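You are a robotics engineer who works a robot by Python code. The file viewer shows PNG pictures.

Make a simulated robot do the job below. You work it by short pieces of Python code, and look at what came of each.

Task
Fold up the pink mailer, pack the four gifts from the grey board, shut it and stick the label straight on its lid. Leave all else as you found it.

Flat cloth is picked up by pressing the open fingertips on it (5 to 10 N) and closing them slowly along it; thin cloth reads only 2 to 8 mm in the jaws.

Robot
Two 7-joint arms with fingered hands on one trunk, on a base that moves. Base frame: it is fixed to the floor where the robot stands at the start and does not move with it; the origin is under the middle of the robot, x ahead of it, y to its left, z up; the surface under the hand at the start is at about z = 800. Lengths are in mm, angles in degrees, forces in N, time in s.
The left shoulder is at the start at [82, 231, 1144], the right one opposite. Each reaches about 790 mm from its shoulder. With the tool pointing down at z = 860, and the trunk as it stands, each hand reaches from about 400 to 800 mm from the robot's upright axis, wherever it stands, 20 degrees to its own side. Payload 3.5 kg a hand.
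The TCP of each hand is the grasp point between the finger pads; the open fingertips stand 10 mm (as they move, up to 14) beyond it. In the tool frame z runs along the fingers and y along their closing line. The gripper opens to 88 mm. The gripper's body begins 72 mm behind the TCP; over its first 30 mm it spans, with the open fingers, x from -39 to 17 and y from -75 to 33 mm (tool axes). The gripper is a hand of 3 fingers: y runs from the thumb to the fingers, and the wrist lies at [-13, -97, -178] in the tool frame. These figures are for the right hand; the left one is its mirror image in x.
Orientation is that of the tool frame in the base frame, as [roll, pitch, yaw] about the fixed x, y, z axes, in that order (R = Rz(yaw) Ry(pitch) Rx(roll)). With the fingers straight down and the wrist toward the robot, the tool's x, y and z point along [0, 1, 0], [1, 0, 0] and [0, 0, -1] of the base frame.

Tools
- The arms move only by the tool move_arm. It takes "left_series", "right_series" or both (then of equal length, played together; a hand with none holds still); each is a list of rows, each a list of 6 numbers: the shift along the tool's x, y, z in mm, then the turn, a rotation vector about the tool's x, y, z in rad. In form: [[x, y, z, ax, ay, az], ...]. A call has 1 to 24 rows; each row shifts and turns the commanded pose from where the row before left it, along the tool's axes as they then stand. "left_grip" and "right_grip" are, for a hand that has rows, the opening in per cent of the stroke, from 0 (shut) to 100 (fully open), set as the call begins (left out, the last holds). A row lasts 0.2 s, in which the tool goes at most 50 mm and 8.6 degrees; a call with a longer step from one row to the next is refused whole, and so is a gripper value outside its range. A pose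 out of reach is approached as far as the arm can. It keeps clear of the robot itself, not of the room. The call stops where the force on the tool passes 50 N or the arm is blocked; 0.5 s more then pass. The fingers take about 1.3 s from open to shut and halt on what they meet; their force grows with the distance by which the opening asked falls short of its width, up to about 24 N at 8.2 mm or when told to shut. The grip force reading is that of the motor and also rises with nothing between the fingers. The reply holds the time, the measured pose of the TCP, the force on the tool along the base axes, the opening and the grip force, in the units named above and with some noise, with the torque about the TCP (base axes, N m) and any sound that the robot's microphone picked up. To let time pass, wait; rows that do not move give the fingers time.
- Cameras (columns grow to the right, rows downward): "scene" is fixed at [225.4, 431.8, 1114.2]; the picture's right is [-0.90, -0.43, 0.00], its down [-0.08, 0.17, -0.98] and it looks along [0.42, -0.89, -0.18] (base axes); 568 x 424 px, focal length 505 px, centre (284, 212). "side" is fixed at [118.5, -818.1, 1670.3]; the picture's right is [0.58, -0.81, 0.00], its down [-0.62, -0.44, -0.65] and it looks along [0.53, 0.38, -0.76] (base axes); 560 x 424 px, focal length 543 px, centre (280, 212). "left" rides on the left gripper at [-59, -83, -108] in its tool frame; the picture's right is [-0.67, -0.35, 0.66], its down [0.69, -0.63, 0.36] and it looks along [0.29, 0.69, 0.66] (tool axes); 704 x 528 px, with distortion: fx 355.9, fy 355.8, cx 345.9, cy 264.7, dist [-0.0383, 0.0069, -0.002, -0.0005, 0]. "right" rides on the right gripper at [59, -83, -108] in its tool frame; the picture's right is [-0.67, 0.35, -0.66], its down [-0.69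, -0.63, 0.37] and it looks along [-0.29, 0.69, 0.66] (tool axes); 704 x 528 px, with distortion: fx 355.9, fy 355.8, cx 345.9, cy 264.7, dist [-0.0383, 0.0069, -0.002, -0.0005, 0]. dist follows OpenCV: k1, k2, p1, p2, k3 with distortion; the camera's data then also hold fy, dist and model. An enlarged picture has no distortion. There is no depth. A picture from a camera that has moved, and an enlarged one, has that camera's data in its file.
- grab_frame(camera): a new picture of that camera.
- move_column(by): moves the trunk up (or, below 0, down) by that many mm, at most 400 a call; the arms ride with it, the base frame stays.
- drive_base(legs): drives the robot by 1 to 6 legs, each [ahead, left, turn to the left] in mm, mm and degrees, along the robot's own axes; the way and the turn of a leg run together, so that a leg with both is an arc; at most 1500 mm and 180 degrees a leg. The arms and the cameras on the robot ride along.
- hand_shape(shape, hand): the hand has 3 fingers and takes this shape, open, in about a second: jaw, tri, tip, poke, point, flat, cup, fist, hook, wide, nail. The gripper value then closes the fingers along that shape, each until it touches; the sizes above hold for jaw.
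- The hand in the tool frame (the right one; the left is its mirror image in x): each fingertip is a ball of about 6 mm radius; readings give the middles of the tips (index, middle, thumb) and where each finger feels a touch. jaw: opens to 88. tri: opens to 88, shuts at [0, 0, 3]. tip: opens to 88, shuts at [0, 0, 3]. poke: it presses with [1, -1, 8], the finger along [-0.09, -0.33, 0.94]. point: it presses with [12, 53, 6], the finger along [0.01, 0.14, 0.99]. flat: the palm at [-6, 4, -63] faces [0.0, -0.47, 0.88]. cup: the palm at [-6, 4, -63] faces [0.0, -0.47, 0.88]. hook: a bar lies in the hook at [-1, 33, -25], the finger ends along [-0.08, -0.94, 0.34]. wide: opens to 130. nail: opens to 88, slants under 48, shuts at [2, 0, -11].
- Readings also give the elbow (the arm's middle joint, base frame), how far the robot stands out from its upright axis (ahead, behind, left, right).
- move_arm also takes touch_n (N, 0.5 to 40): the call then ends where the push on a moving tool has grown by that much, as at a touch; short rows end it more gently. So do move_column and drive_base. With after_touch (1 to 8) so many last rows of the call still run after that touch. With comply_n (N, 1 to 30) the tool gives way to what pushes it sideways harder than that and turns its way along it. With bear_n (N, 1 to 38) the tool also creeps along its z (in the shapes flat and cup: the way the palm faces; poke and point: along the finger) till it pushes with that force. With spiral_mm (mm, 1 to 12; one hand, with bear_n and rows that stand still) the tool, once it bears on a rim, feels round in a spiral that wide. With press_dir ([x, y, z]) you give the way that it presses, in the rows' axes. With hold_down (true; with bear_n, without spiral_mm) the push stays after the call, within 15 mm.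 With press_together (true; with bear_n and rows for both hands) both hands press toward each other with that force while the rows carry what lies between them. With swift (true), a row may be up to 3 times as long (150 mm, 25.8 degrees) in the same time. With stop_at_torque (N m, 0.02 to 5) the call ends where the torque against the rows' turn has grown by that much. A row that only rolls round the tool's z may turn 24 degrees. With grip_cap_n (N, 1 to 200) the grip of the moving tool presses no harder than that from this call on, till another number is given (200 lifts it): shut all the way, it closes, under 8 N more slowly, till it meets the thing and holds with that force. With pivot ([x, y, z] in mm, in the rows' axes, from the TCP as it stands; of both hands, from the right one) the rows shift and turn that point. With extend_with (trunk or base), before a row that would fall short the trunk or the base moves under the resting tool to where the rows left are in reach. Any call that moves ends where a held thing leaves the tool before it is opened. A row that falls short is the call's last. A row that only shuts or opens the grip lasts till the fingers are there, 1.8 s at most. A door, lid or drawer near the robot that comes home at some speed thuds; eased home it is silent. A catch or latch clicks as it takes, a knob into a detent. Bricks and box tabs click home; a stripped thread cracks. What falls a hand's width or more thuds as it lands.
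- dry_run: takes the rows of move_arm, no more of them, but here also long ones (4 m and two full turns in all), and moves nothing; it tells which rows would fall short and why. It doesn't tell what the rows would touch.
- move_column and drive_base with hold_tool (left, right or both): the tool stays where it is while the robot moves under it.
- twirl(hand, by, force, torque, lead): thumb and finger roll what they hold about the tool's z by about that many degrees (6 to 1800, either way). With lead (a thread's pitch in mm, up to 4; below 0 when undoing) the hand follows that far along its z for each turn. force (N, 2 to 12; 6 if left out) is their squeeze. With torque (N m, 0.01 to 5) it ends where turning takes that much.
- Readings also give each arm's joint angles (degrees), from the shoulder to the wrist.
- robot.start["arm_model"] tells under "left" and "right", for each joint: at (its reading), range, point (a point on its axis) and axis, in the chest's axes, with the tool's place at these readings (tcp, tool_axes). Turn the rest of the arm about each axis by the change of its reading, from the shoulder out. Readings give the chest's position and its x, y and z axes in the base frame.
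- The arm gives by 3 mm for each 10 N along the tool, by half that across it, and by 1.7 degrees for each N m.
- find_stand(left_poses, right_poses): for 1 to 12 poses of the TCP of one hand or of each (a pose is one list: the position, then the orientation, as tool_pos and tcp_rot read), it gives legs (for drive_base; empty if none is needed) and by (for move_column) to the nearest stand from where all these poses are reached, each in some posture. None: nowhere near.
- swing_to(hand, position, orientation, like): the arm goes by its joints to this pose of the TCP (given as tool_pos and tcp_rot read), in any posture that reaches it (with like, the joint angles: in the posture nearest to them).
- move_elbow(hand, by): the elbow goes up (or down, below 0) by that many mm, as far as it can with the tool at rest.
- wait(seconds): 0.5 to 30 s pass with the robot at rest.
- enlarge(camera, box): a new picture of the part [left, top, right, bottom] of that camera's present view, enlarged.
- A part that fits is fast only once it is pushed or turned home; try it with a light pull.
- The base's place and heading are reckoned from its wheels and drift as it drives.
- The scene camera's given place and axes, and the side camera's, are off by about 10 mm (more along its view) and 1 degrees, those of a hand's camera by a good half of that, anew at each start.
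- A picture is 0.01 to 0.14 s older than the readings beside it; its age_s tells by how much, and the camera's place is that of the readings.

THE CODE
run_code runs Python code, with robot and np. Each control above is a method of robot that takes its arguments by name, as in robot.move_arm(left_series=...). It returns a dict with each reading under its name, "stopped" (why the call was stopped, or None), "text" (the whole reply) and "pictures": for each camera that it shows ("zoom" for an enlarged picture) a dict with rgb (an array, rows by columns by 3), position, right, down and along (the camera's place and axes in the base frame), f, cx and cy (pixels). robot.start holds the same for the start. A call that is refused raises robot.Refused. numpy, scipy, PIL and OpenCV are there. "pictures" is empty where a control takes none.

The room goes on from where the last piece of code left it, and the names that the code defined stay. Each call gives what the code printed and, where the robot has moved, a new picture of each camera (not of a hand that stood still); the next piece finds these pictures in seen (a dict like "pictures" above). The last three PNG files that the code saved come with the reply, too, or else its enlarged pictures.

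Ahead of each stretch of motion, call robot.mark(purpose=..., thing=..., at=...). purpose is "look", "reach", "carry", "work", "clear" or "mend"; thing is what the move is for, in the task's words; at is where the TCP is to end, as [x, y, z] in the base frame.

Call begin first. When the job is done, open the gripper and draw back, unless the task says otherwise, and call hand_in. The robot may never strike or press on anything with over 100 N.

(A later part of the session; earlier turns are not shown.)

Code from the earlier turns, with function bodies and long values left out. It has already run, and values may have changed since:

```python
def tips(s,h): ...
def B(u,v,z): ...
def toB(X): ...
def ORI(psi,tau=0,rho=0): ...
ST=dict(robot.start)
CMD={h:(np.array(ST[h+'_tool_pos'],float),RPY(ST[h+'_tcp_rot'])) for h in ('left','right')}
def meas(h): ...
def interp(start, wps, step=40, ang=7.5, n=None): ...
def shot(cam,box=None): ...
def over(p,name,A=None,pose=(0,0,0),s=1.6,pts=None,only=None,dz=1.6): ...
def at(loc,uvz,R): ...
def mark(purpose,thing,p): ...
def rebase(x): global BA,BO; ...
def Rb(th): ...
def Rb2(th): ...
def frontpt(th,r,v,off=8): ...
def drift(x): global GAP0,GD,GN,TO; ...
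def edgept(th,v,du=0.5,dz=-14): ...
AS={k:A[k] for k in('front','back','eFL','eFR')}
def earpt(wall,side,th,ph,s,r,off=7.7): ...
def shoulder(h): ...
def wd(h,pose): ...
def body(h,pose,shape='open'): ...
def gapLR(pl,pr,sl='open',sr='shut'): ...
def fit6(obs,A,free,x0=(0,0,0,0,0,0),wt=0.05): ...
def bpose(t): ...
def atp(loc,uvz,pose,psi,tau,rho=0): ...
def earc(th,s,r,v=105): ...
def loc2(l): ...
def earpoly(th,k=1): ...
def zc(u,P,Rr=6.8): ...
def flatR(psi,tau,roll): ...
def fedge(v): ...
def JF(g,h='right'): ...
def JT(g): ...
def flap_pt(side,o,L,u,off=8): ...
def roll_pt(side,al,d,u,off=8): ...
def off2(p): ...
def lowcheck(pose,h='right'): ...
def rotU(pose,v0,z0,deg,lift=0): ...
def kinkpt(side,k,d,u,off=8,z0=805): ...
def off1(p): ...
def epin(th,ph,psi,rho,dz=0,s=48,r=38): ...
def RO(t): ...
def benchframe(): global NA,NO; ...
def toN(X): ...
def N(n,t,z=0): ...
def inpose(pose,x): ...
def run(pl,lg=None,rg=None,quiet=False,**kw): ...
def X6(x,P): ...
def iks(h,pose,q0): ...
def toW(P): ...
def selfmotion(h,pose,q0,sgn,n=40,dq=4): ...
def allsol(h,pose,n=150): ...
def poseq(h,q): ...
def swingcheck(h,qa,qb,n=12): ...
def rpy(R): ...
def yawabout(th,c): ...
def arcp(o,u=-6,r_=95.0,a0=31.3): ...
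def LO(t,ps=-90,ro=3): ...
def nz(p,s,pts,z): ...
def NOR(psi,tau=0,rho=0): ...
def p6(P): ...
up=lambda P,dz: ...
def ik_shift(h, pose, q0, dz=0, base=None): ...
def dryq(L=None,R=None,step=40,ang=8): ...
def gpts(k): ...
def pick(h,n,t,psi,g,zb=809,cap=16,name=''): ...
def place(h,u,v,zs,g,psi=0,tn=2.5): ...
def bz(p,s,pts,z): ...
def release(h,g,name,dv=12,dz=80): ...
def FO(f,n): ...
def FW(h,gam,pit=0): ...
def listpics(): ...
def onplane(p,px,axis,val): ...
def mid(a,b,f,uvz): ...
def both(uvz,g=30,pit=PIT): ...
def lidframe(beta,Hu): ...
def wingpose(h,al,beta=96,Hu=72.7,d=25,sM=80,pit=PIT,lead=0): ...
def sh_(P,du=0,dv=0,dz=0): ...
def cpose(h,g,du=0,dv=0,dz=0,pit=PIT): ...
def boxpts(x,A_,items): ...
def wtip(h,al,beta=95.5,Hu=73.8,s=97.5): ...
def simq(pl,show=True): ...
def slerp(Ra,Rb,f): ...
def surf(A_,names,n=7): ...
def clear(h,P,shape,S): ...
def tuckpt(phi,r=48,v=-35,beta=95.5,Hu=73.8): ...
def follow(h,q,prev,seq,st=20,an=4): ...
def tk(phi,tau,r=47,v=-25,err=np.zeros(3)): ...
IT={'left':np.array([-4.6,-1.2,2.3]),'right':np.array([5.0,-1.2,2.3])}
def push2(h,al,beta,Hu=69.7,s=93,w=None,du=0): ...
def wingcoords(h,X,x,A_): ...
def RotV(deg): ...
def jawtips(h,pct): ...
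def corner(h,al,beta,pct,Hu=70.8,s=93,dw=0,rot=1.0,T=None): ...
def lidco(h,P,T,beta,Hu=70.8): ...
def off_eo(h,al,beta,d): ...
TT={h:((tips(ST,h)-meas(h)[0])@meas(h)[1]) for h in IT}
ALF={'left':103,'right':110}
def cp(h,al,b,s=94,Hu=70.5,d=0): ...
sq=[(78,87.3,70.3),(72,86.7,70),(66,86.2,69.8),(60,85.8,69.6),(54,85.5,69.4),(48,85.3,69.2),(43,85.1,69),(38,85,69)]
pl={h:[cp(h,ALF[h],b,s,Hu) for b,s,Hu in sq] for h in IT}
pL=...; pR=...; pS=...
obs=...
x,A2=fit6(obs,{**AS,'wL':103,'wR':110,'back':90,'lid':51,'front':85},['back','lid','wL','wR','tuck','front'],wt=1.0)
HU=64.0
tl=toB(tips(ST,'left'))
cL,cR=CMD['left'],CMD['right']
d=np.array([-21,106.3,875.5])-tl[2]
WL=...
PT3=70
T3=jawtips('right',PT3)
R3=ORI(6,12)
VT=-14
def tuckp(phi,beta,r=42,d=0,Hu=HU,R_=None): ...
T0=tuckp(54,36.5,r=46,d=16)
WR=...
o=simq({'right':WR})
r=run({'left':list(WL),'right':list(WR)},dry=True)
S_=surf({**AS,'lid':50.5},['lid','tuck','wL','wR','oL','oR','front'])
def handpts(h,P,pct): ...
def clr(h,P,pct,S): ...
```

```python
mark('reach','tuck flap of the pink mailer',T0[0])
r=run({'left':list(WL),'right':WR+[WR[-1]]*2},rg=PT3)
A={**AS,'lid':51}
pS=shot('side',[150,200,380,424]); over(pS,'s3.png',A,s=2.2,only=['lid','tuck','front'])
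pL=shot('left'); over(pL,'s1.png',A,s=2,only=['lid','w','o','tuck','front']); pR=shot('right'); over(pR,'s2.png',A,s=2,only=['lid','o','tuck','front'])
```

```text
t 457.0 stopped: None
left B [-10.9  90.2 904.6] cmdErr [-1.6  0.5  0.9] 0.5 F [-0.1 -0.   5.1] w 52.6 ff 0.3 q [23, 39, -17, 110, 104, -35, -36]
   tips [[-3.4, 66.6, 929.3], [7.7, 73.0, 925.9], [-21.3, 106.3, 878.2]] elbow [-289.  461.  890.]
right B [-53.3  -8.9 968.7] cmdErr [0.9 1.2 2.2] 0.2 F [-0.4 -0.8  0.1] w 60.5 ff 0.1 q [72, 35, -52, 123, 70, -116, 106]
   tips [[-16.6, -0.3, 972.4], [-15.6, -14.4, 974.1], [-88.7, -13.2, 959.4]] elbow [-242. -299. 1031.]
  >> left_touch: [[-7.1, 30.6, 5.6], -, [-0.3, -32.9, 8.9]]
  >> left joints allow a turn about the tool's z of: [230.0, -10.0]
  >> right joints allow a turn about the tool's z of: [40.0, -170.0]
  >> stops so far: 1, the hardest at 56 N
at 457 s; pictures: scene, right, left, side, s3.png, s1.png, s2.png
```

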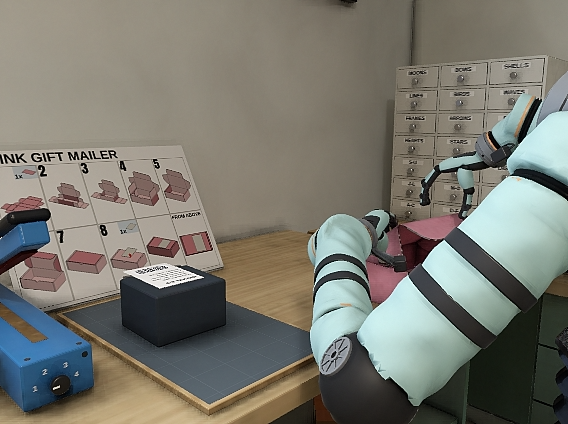

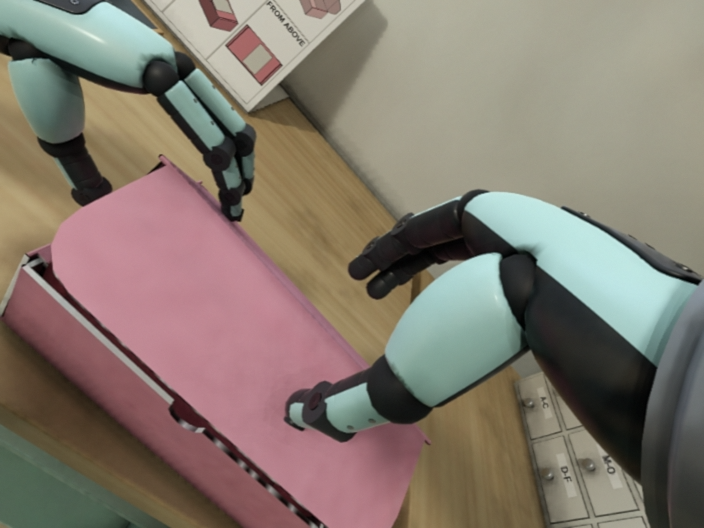

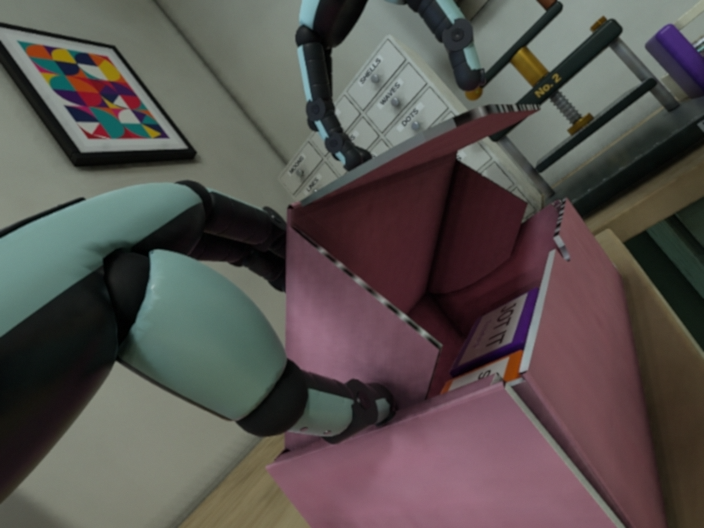

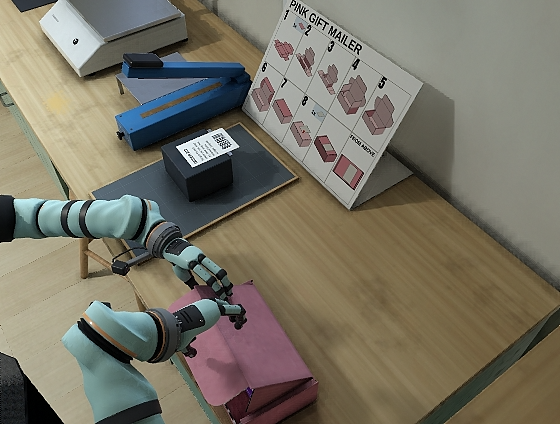

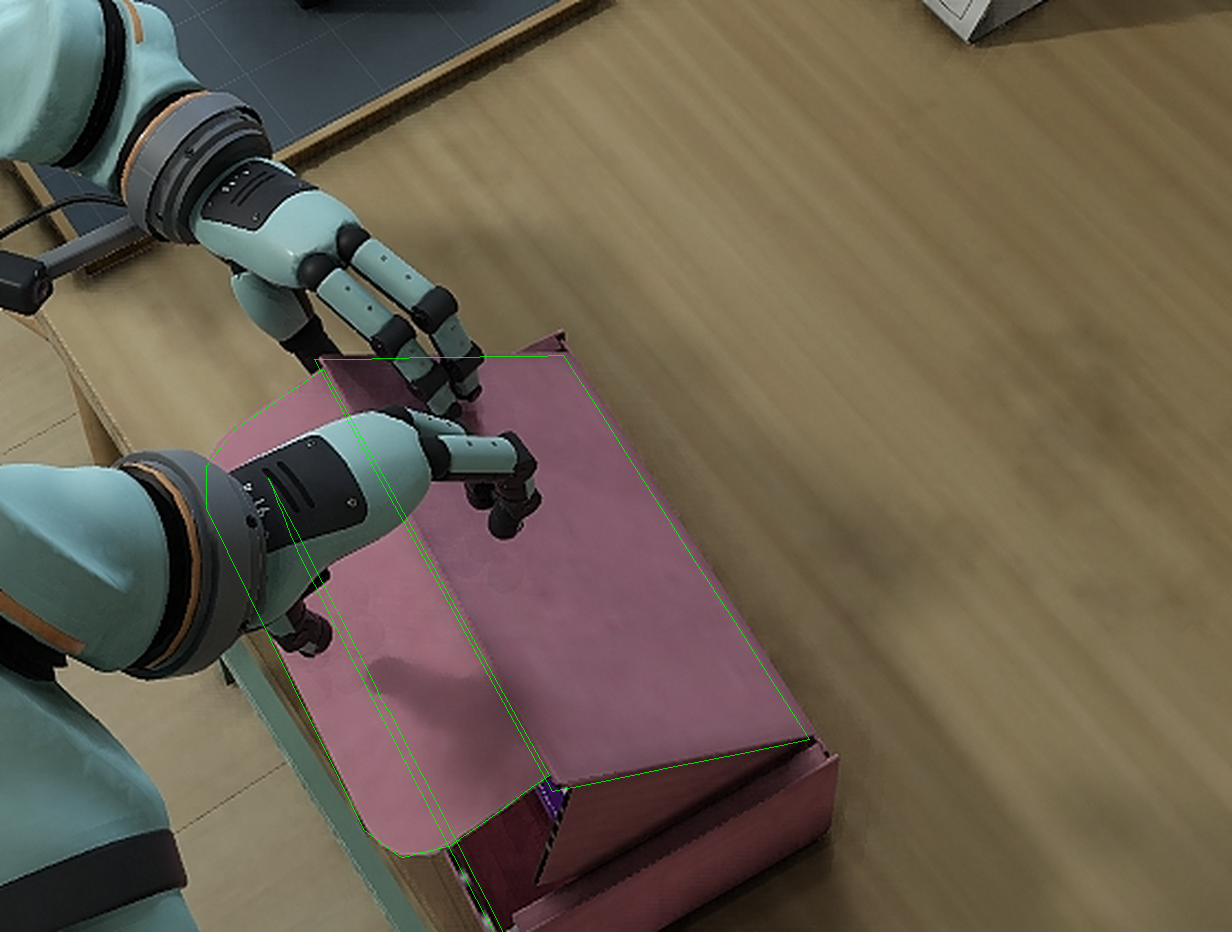

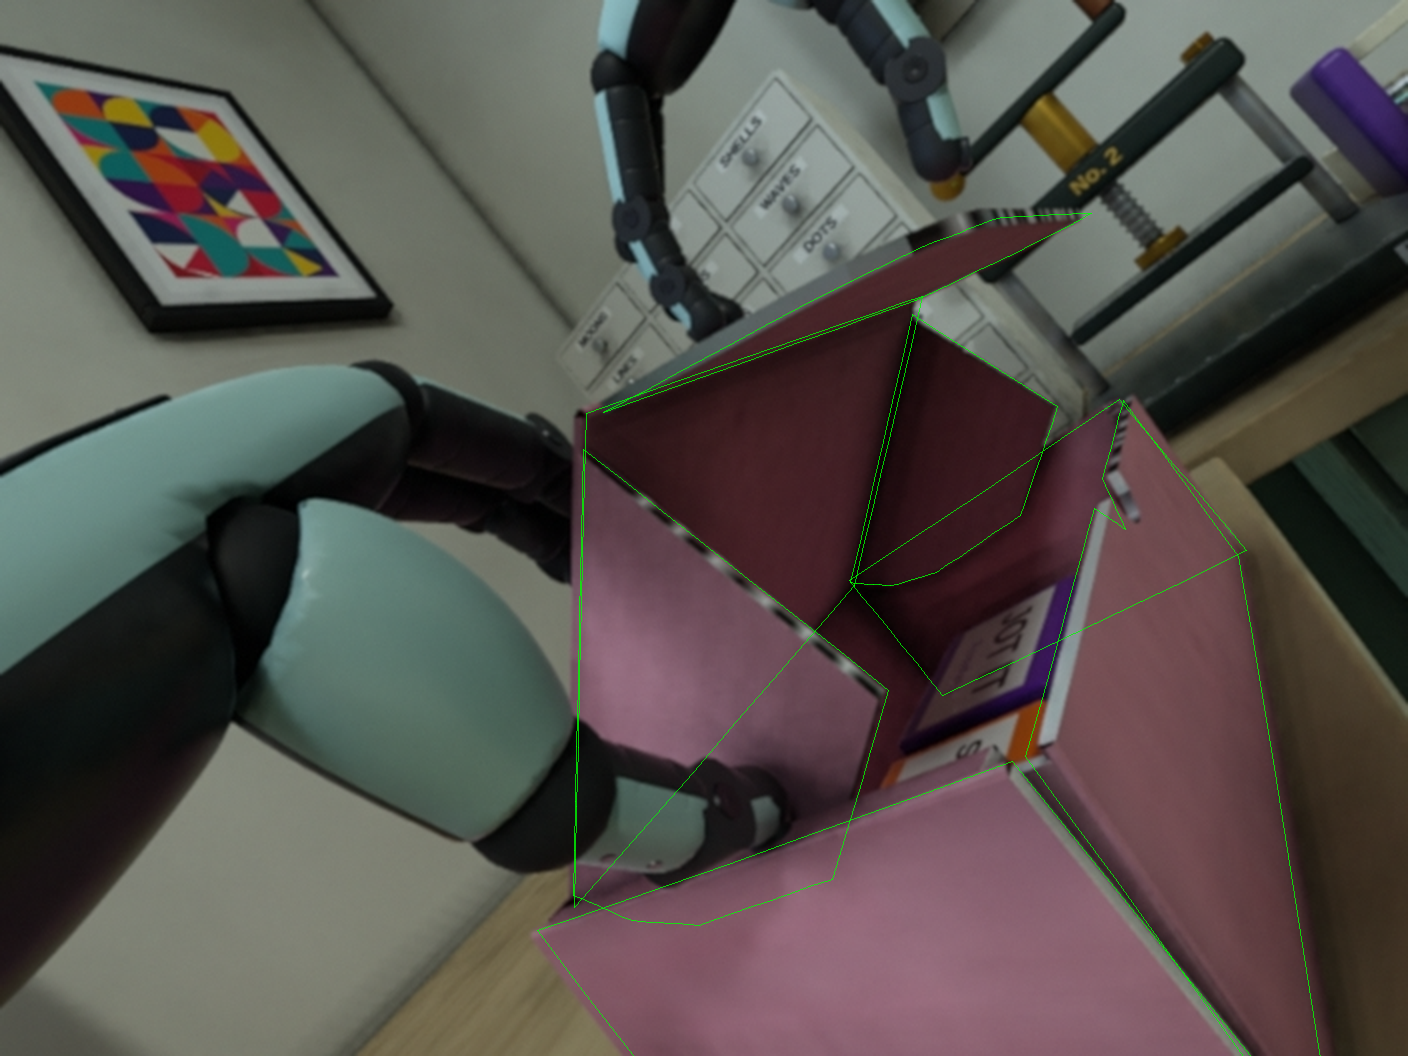

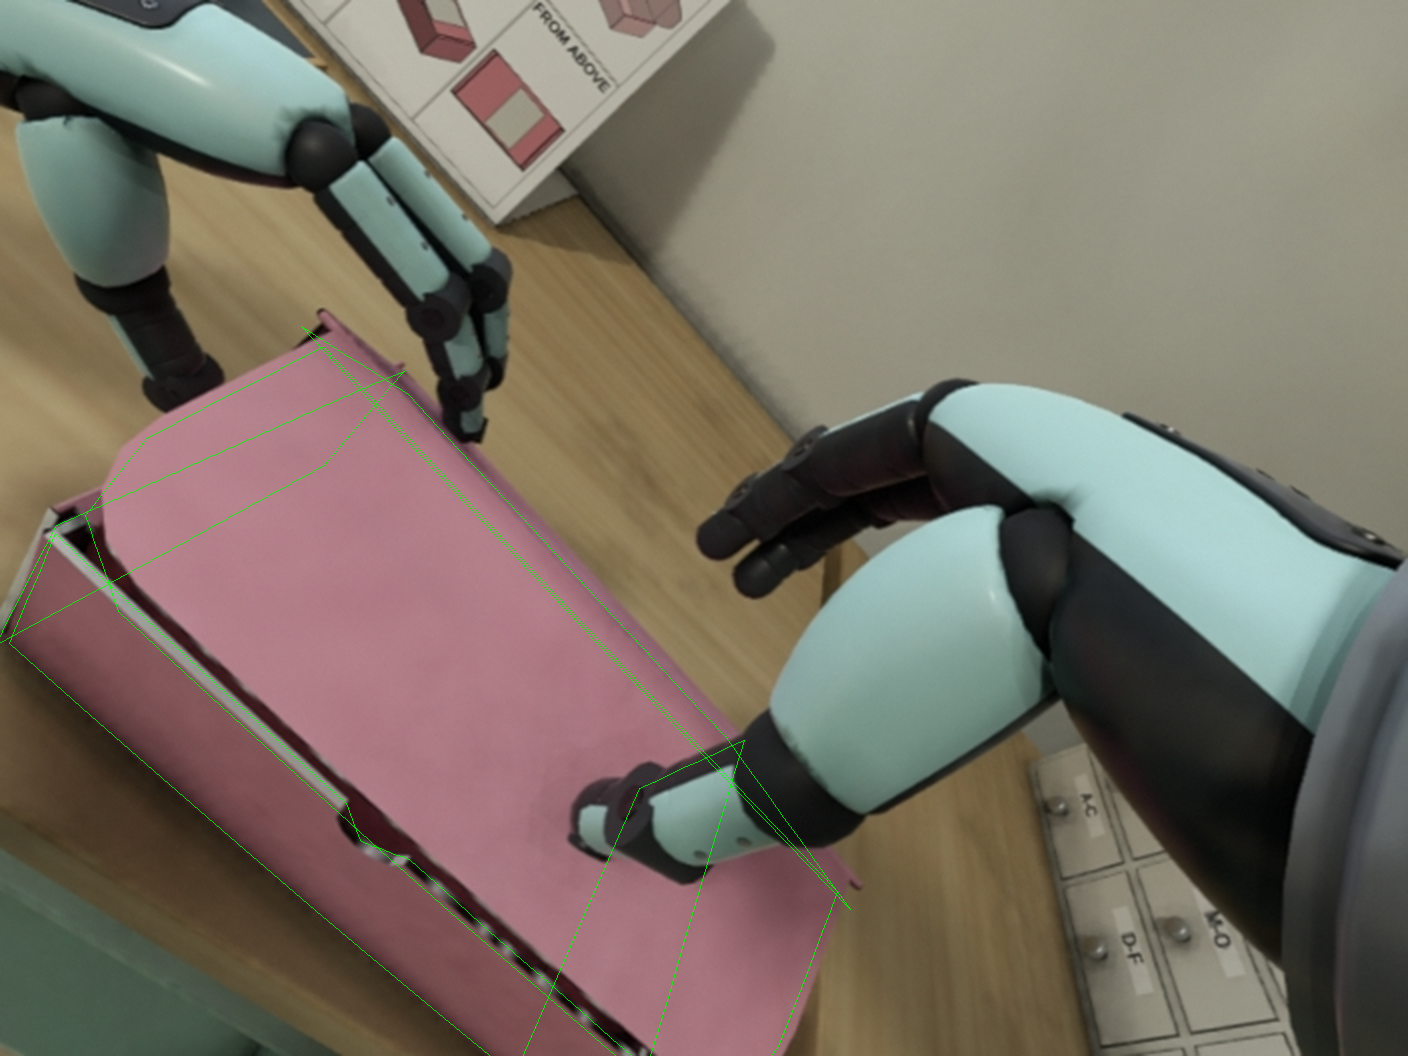

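```python
T3=((tips(ST,'right')-meas('right')[0])@meas('right')[1]); eR=meas('right')[0]-CMD['right'][0]
def tp(*a,**k):
    P=tuckp(*a,**k); return (P[0]-eR*0.8,P[1])
WR=[tp(54,36.5,r=48,d=7),tp(55,36.5,r=48,d=0)]+[tp(p_,b,r=r_) for p_,b,r_ in [(63,36.3,47),(73,36,46),(83,35.7,45),(93,35.3,44),(103,35,43),(109,34.5,42.5),(114,34,42)]]
cL=CMD['left']; WL=[sh_(cL,0,0,-1.2),sh_(cL,0,0,-2.5)]
mark('work','tuck flap of the pink mailer',WR[-1][0])
r=run({'left':WL,'right':WR+[WR[-1]]*2})
A={**AS,'lid':53,'tuck':114}
pL=shot('left'); over(pL,'s1.png',A,s=2,only=['lid','o','tuck','front']); pR=shot('right'); over(pR,'s2.png',A,s=2,only=['lid','o','tuck','front'])
```

```text
t 459.4 stopped: None
left B [-10.3  90.7 901.8] cmdErr [-0.9  1.   0.6] 0.5 F [ 1.  -0.2  5.2] w 49.9 ff 0.0 q [23, 39, -17, 110, 104, -35, -36]
   tips [[-4.2, 68.1, 924.1], [8.5, 73.4, 923.1], [-18.9, 105.9, 877.3]] elbow [-290.  462.  891.]
right B [-22.2 -11.2 911.1] cmdErr [ 1.3 -0.4  0.9] 0.1 F [-2.5  0.2  3.2] w 63.7 ff 0.0 q [67, 34, -55, 114, 56, -102, 96]
   tips [[14.6, -2.5, 914.6], [15.6, -16.6, 916.3], [-58.4, -14.6, 900.9]] elbow [-254. -298. 1000.]
  >> left_touch: [[-7.3, 28.3, 5.8], -, [0.3, -31.4, 9.3]]
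  >> right_touch: [-, -, [-1.3, -34.0, 4.9]]
  >> left joints allow a turn about the tool's z of: [230.0, -10.0]
  >> right joints allow a turn about the tool's z of: [50.0, -300.0]
  >> stops so far: 1, the hardest at 56 N
at 460 s; pictures: scene, right, side, s1.png, s2.png
```

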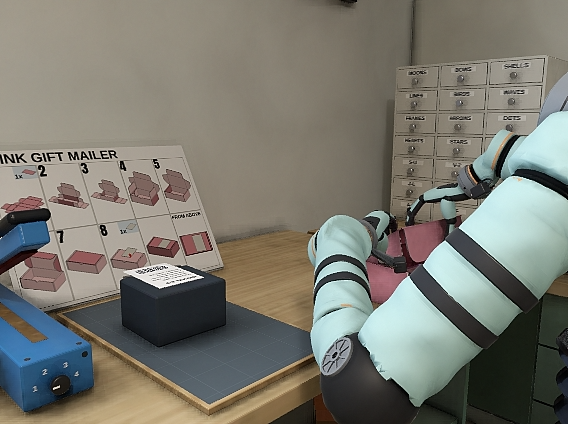

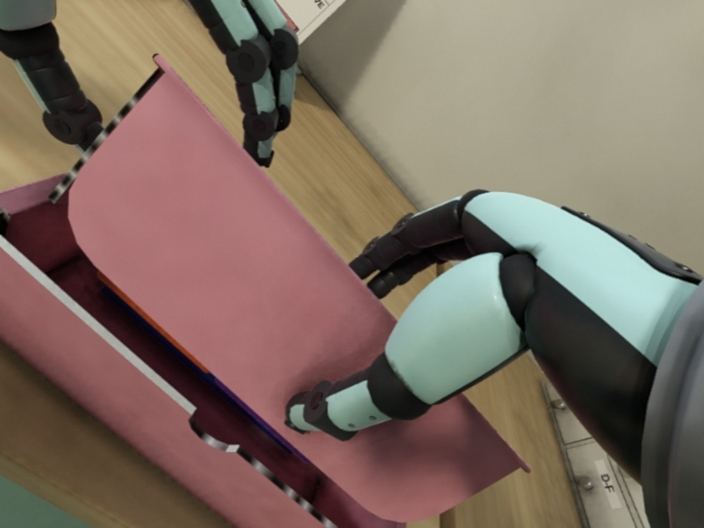

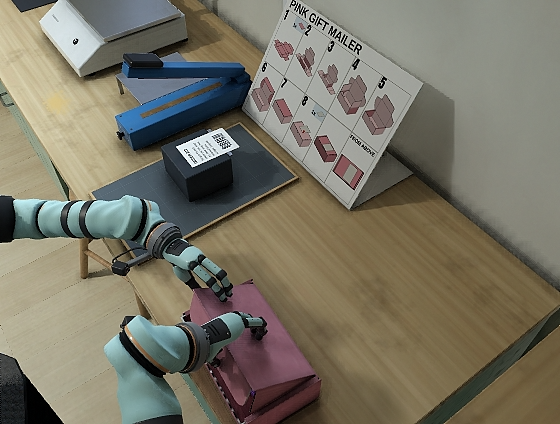

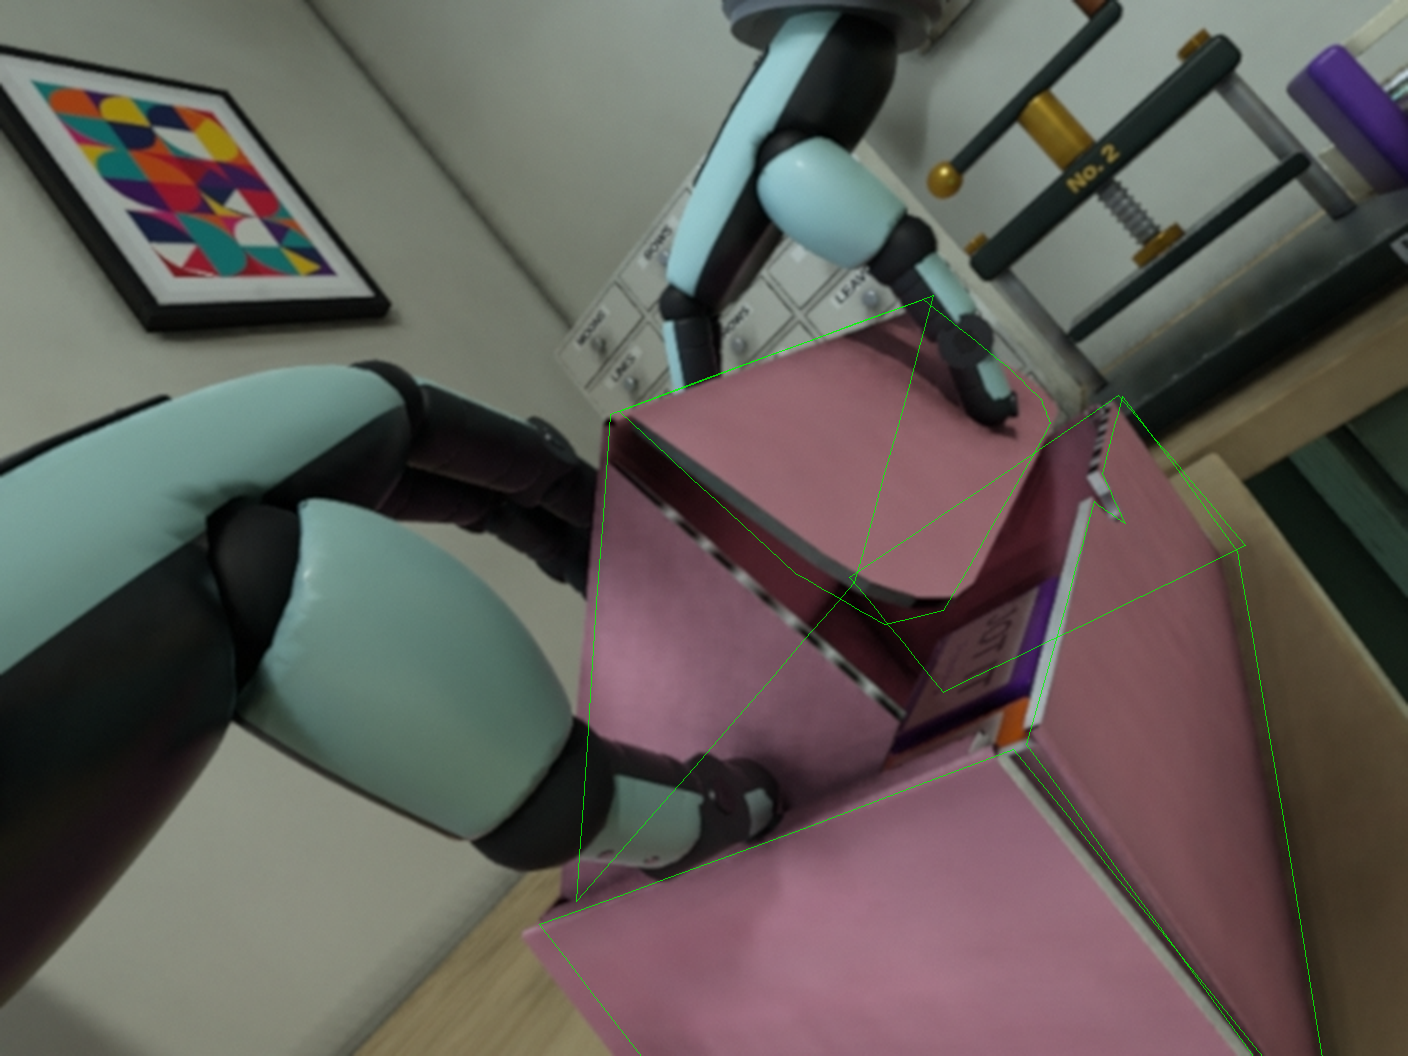

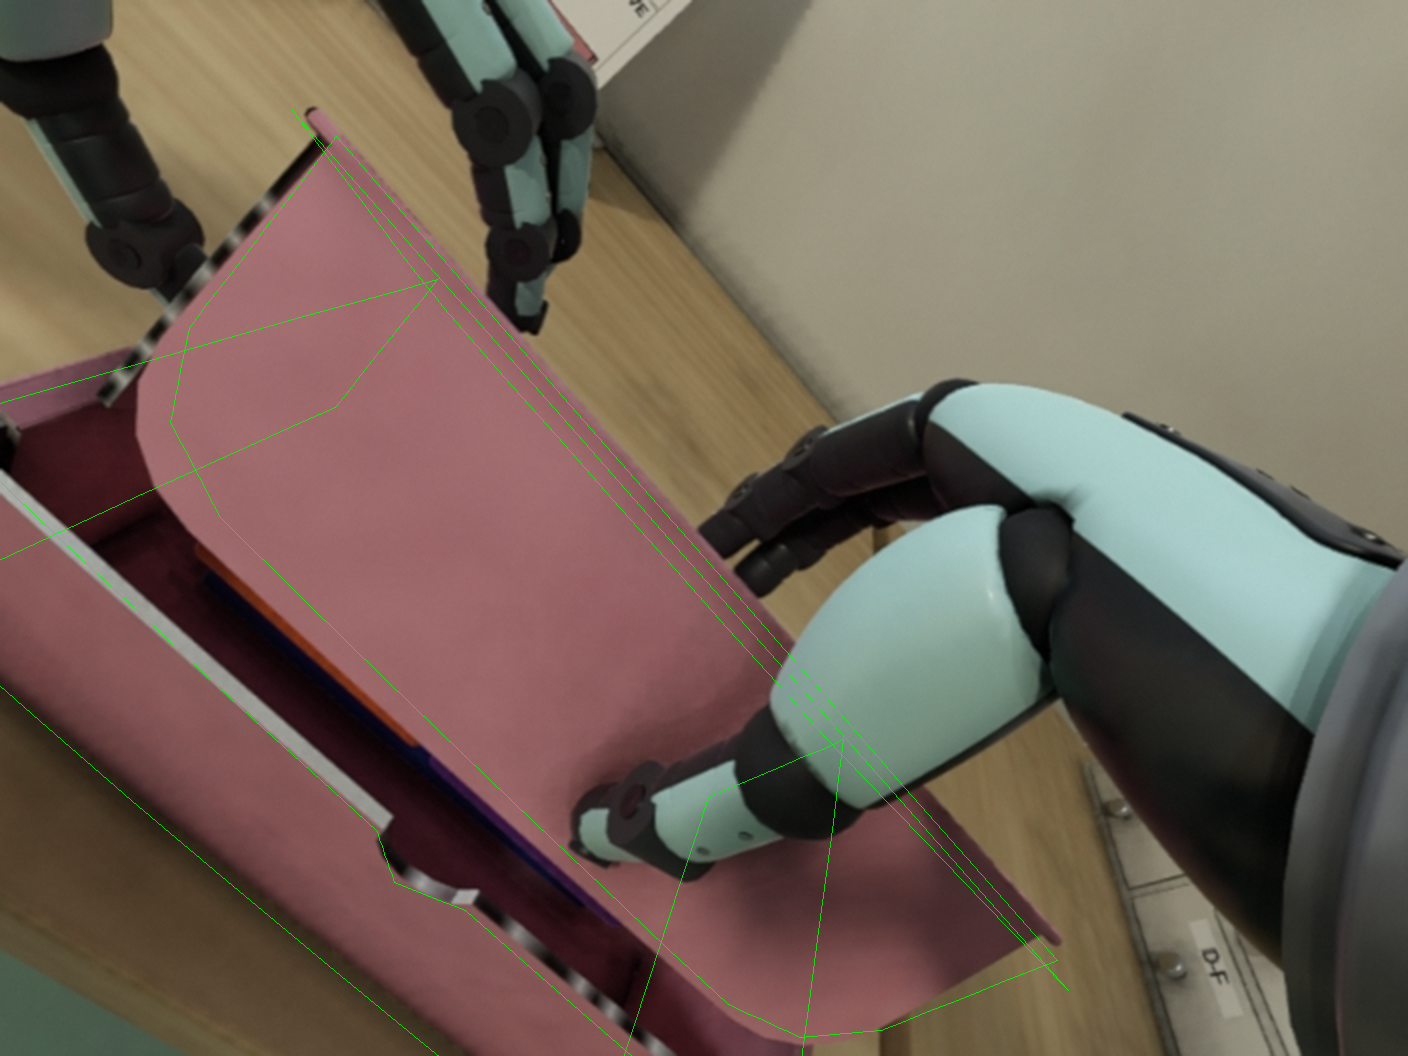

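```python
def aboutH(P,deg,k=1.0,piv=None,Hu=66.5):
    Hh=B(Hu,0,870.3); M=RotV(deg); X=P[0]+P[1]@piv; Xn=Hh+M@(X-Hh); Rn=RotV(deg*k)@P[1]; return (Xn-Rn@piv,Rn)
cR=CMD['right']; WR=[aboutH(cR,a,k,T3[2]) for a,k in ((1.5,0),(3.3,0.1),(5.2,0.4),(7,0.55),(8.7,0.65),(10.2,0.7))]
print(toB(WR[-1][0]+T3@WR[-1][1].T).round(0).tolist())
mark('work','lid of the pink mailer',WR[-1][0])
r=run({'right':WR+[WR[-1]]*2})
A={**AS,'lid':63,'tuck':110}
pL=shot('left'); over(pL,'s1.png',A,pose=(3,0,0),s=2,only=['lid','o','tuck','front'])
```

```text
[[8.0, -2.0, 900.0], [8.0, -16.0, 902.0], [-62.0, -15.0, 878.0]]
t 461.6 stopped: None
right B [-27.7 -11.  893.6] cmdErr [ 0.6 -0.2  1.8] 0.4 F [-2.3 -1.4  3.8] w 59.4 ff 0.2 q [62, 34, -59, 118, 42, -98, 97]
   tips [[7.1, -1.9, 903.1], [7.9, -17.5, 902.6], [-63.6, -14.8, 878.7]] elbow [-269. -303.  980.]
  >> left_touch: [-, -, [1.5, -35.6, 7.6]]
  >> right_touch: [[4.9, 33.5, 5.7], [-6.7, 35.1, 8.6], [-1.1, -35.2, 4.0]]
  >> right joints allow a turn about the tool's z of: [70.0, -300.0]
  >> stops so far: 1, the hardest at 56 N
at 462 s; pictures: scene, right, left, side, s1.png
```

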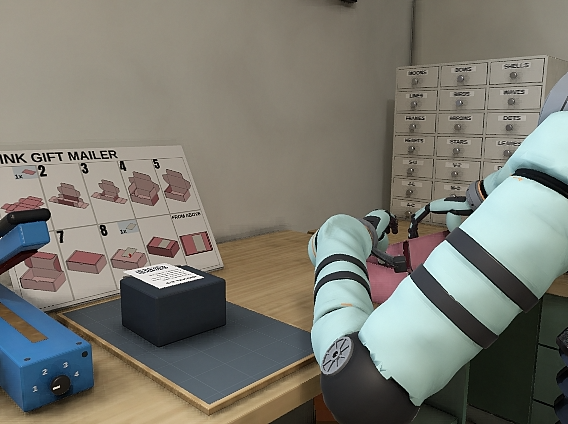

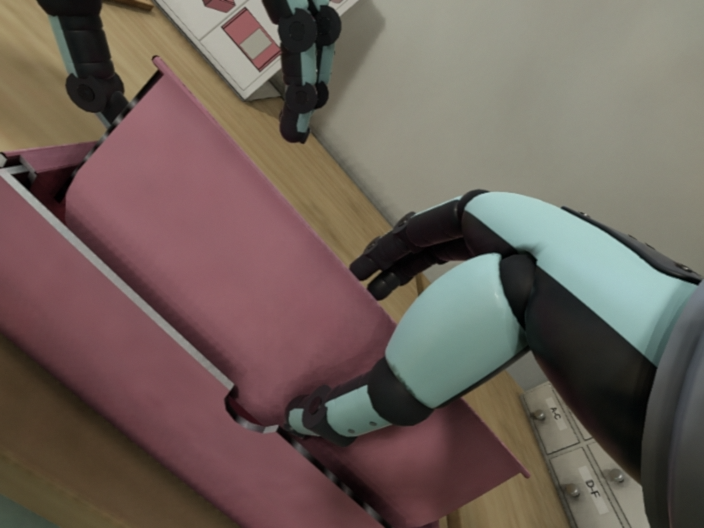

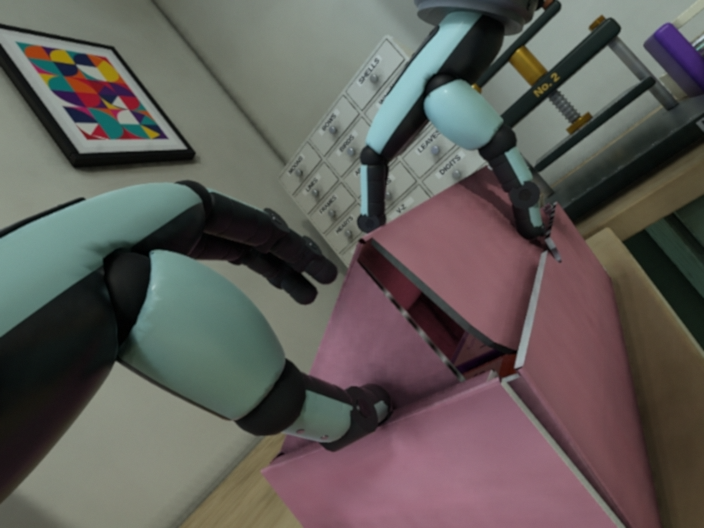

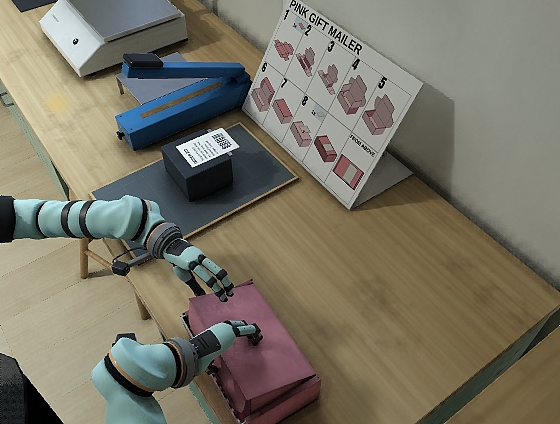

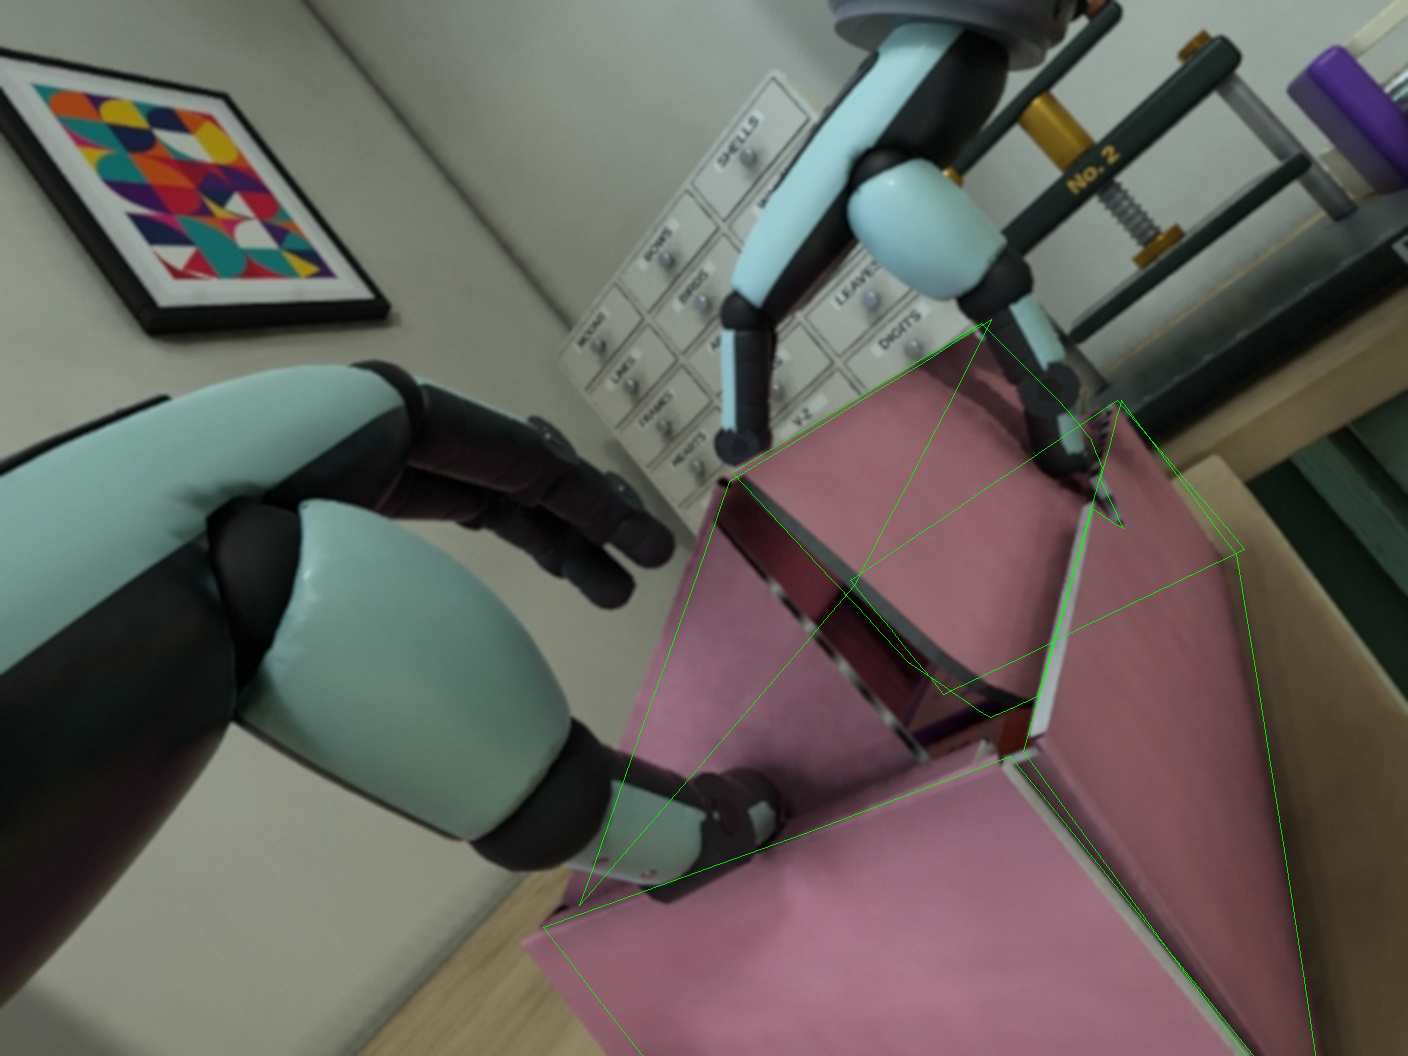

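```python
T3=((tips(ST,'right')-meas('right')[0])@meas('right')[1]); FM=(T3[0]+T3[1])/2; eR=meas('right')[0]-CMD['right'][0]
X0=toB(meas('right')[0]+meas('right')[1]@FM); Hu=67.5; rel=X0-[Hu,0,870.3]; rr=np.hypot(rel[0],rel[2]); b0=np.degrees(np.arctan2(rel[2],-rel[0])-np.arcsin(7.6/rr)); s0=np.sqrt(rr**2-7.6**2); print(X0.round(1),b0,s0)
Rc=CMD['right'][1]
def lidp(b,s,dt):
    H,es,en=lidframe(b,Hu); P=at(FM,H+es*s-en*7.6+[0,X0[1],0],RotV(-dt)@Rc); return (P[0]-eR,P[1])
WR=[lidp(b0+(2-b0)*f,s0-1*f,25*g) for f,g in ((0.1,0.11),(0.22,0.25),(0.36,0.41),(0.5,0.57),(0.64,0.72),(0.78,0.85),(0.9,0.94),(1,1))]
for P in WR: print(toB(P[0]+eR+T3@P[1].T).round(1)[[0,2]].tolist())
r=run({'right':list(WR)},dry=True)
```

```text
[  7.5  -9.7 902.8] 22.0794826005236 67.79105436531461
[[6.2, -1.9, 901.0], [-65.8, -14.3, 880.1]]
[[5.1, -1.9, 898.3], [-68.0, -14.3, 881.9]]
[[4.0, -1.9, 895.3], [-70.1, -14.3, 884.0]]
[[3.0, -1.9, 892.1], [-71.7, -14.3, 886.0]]
[[2.2, -1.9, 888.9], [-72.7, -14.3, 887.8]]
[[1.5, -1.9, 885.7], [-73.3, -14.3, 888.8]]
[[1.1, -1.9, 882.9], [-73.6, -14.3, 889.0]]
[[0.8, -1.9, 880.6], [-73.7, -14.3, 888.6]]
8 every row is in reach
right fingertips at the last pose, as now bent (base frame): [[411.0, -548.0, 880.0], [406.0, -562.0, 879.0], [339.0, -527.0, 888.0]]
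at 462 s; pictures: scene, side
```

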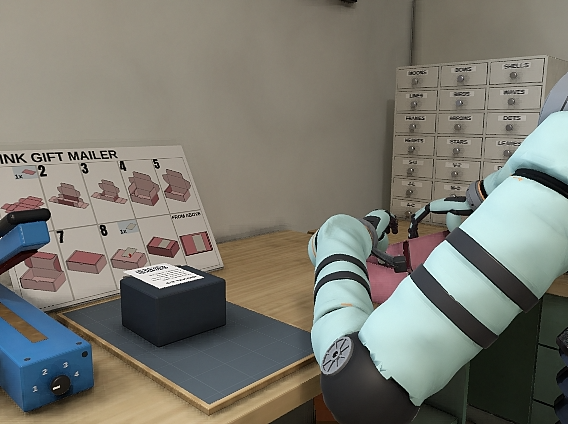

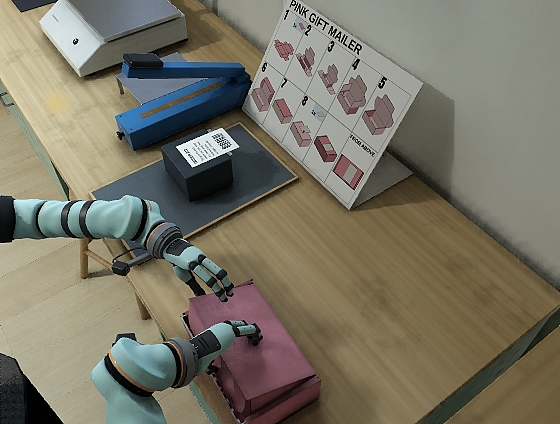

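```python
WR=[lidp(b0+(2-b0)*f,s0-1*f,22*g) for f,g in ((0.1,0.08),(0.22,0.21),(0.36,0.37),(0.5,0.53),(0.64,0.69),(0.78,0.83),(0.9,0.93),(1,1))]
mark('work','lid of the pink mailer',WR[-1][0])
r=run({'right':WR+[WR[-1]]*2})
A={**AS,'back':90,'lid':88,'tuck':90}
pL=shot('left'); over(pL,'s1.png',A,pose=(3,0,0),s=2,only=['lid','o','front'])
```

```text
t 463.8 stopped: None
right B [-33.5 -12.  887.5] cmdErr [ 2.3 -1.5  4.4] 0.6 F [ 1.8 -1.2  4. ] w 64.0 ff 0.1 q [69, 32, -54, 107, 72, -106, 94]
   tips [[2.5, -2.1, 881.7], [5.1, -16.3, 881.6], [-71.7, -15.3, 885.6]] elbow [-244. -286. 1007.]
  >> left_touch: [-, -, [-0.3, -38.4, 4.7]]
  >> right_touch: [-, [-11.2, 39.9, 9.9], -]
  >> right joints allow a turn about the tool's z of: [50.0, -150.0]
  >> stops so far: 1, the hardest at 56 N
at 464 s; pictures: scene, right, side, s1.png
```

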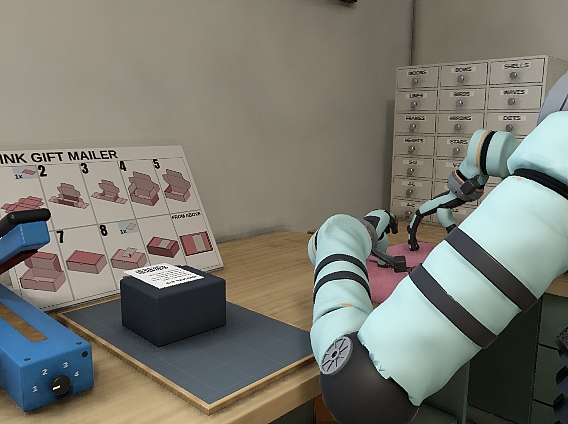

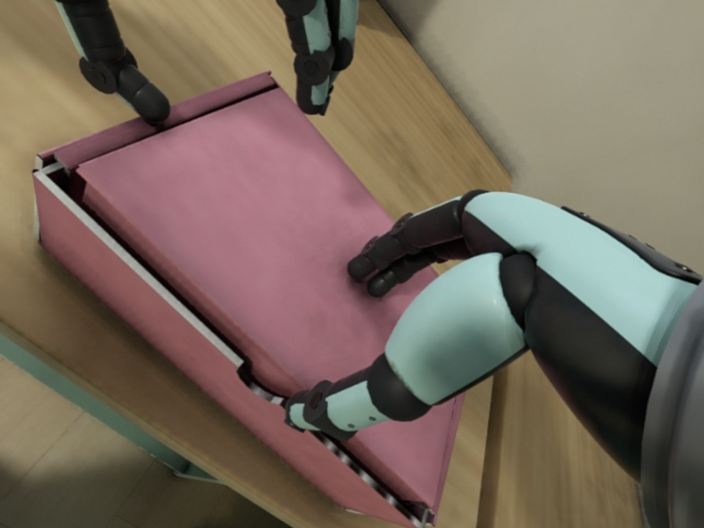

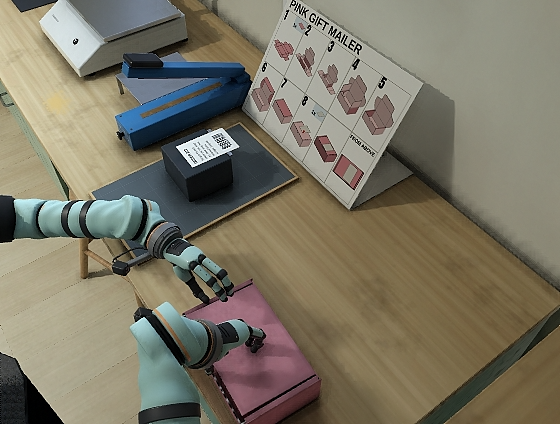

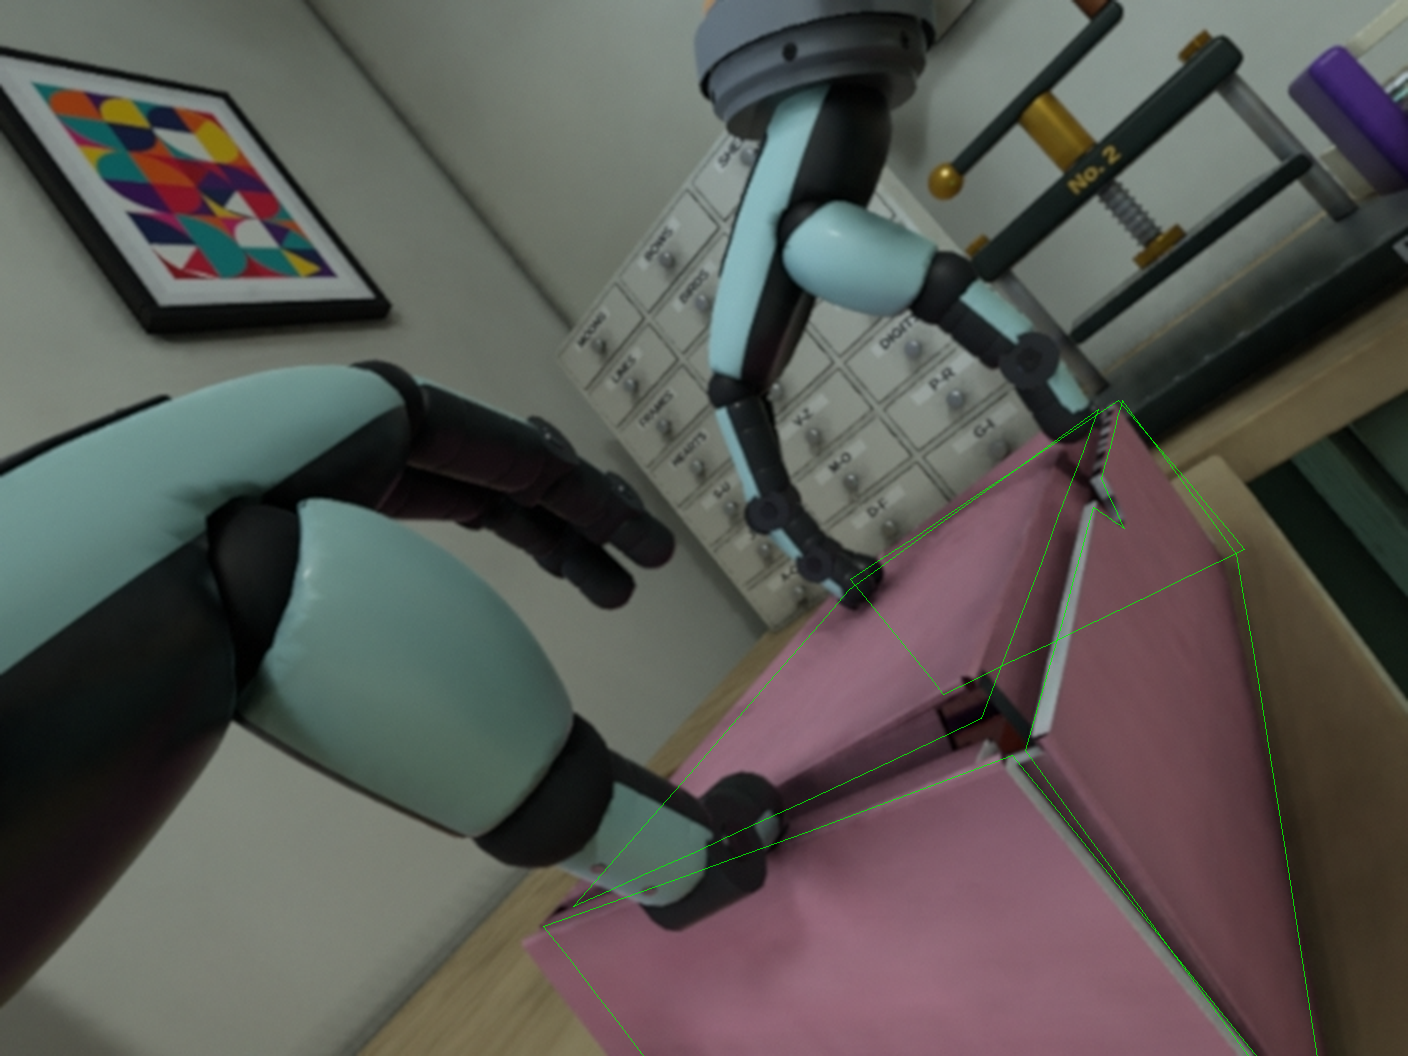

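```python
cR=CMD['right']; WR=[sh_(cR,-0.25*i,0,-1.0*i) for i in range(1,12)]
mark('work','lid of the pink mailer',WR[7][0])
r=run({'right':WR},touch_n=5)
pL=shot('left'); over(pL,'s1.png',None,s=2); pR=shot('right'); over(pR,'s2.png',None,s=2)
```

```text
t 466.1 stopped: stopped in row 9 (right hand): the force on the tool changed by as much as was asked; the commanded pose now lies on the row's line, as far along as the tool got
right B [-35.5 -10.9 880.7] cmdErr [ 3.  -0.4  8.6] 0.7 F [ 0.4 -0.5  1.4] w 62.4 ff 0.1 q [68, 31, -54, 108, 71, -106, 94]
   tips [[0.5, -0.9, 875.1], [0.4, -17.2, 875.3], [-73.7, -14.3, 878.6]] elbow [-247. -289.  999.]
  >> left_touch: [-, -, [-3.7, -39.5, 5.4]]
  >> right_touch: [-, [-12.0, 35.6, 9.6], -]
  >> right joints allow a turn about the tool's z of: [50.0, -150.0]
  >> stops so far: 1, the hardest at 56 N
  >> stopped in row 9 (right hand): the force on the tool changed by as much as was asked; the commanded pose now lies on the row's line, as far along as the tool got
at 466 s; pictures: scene, right, side, s1.png, s2.png
```

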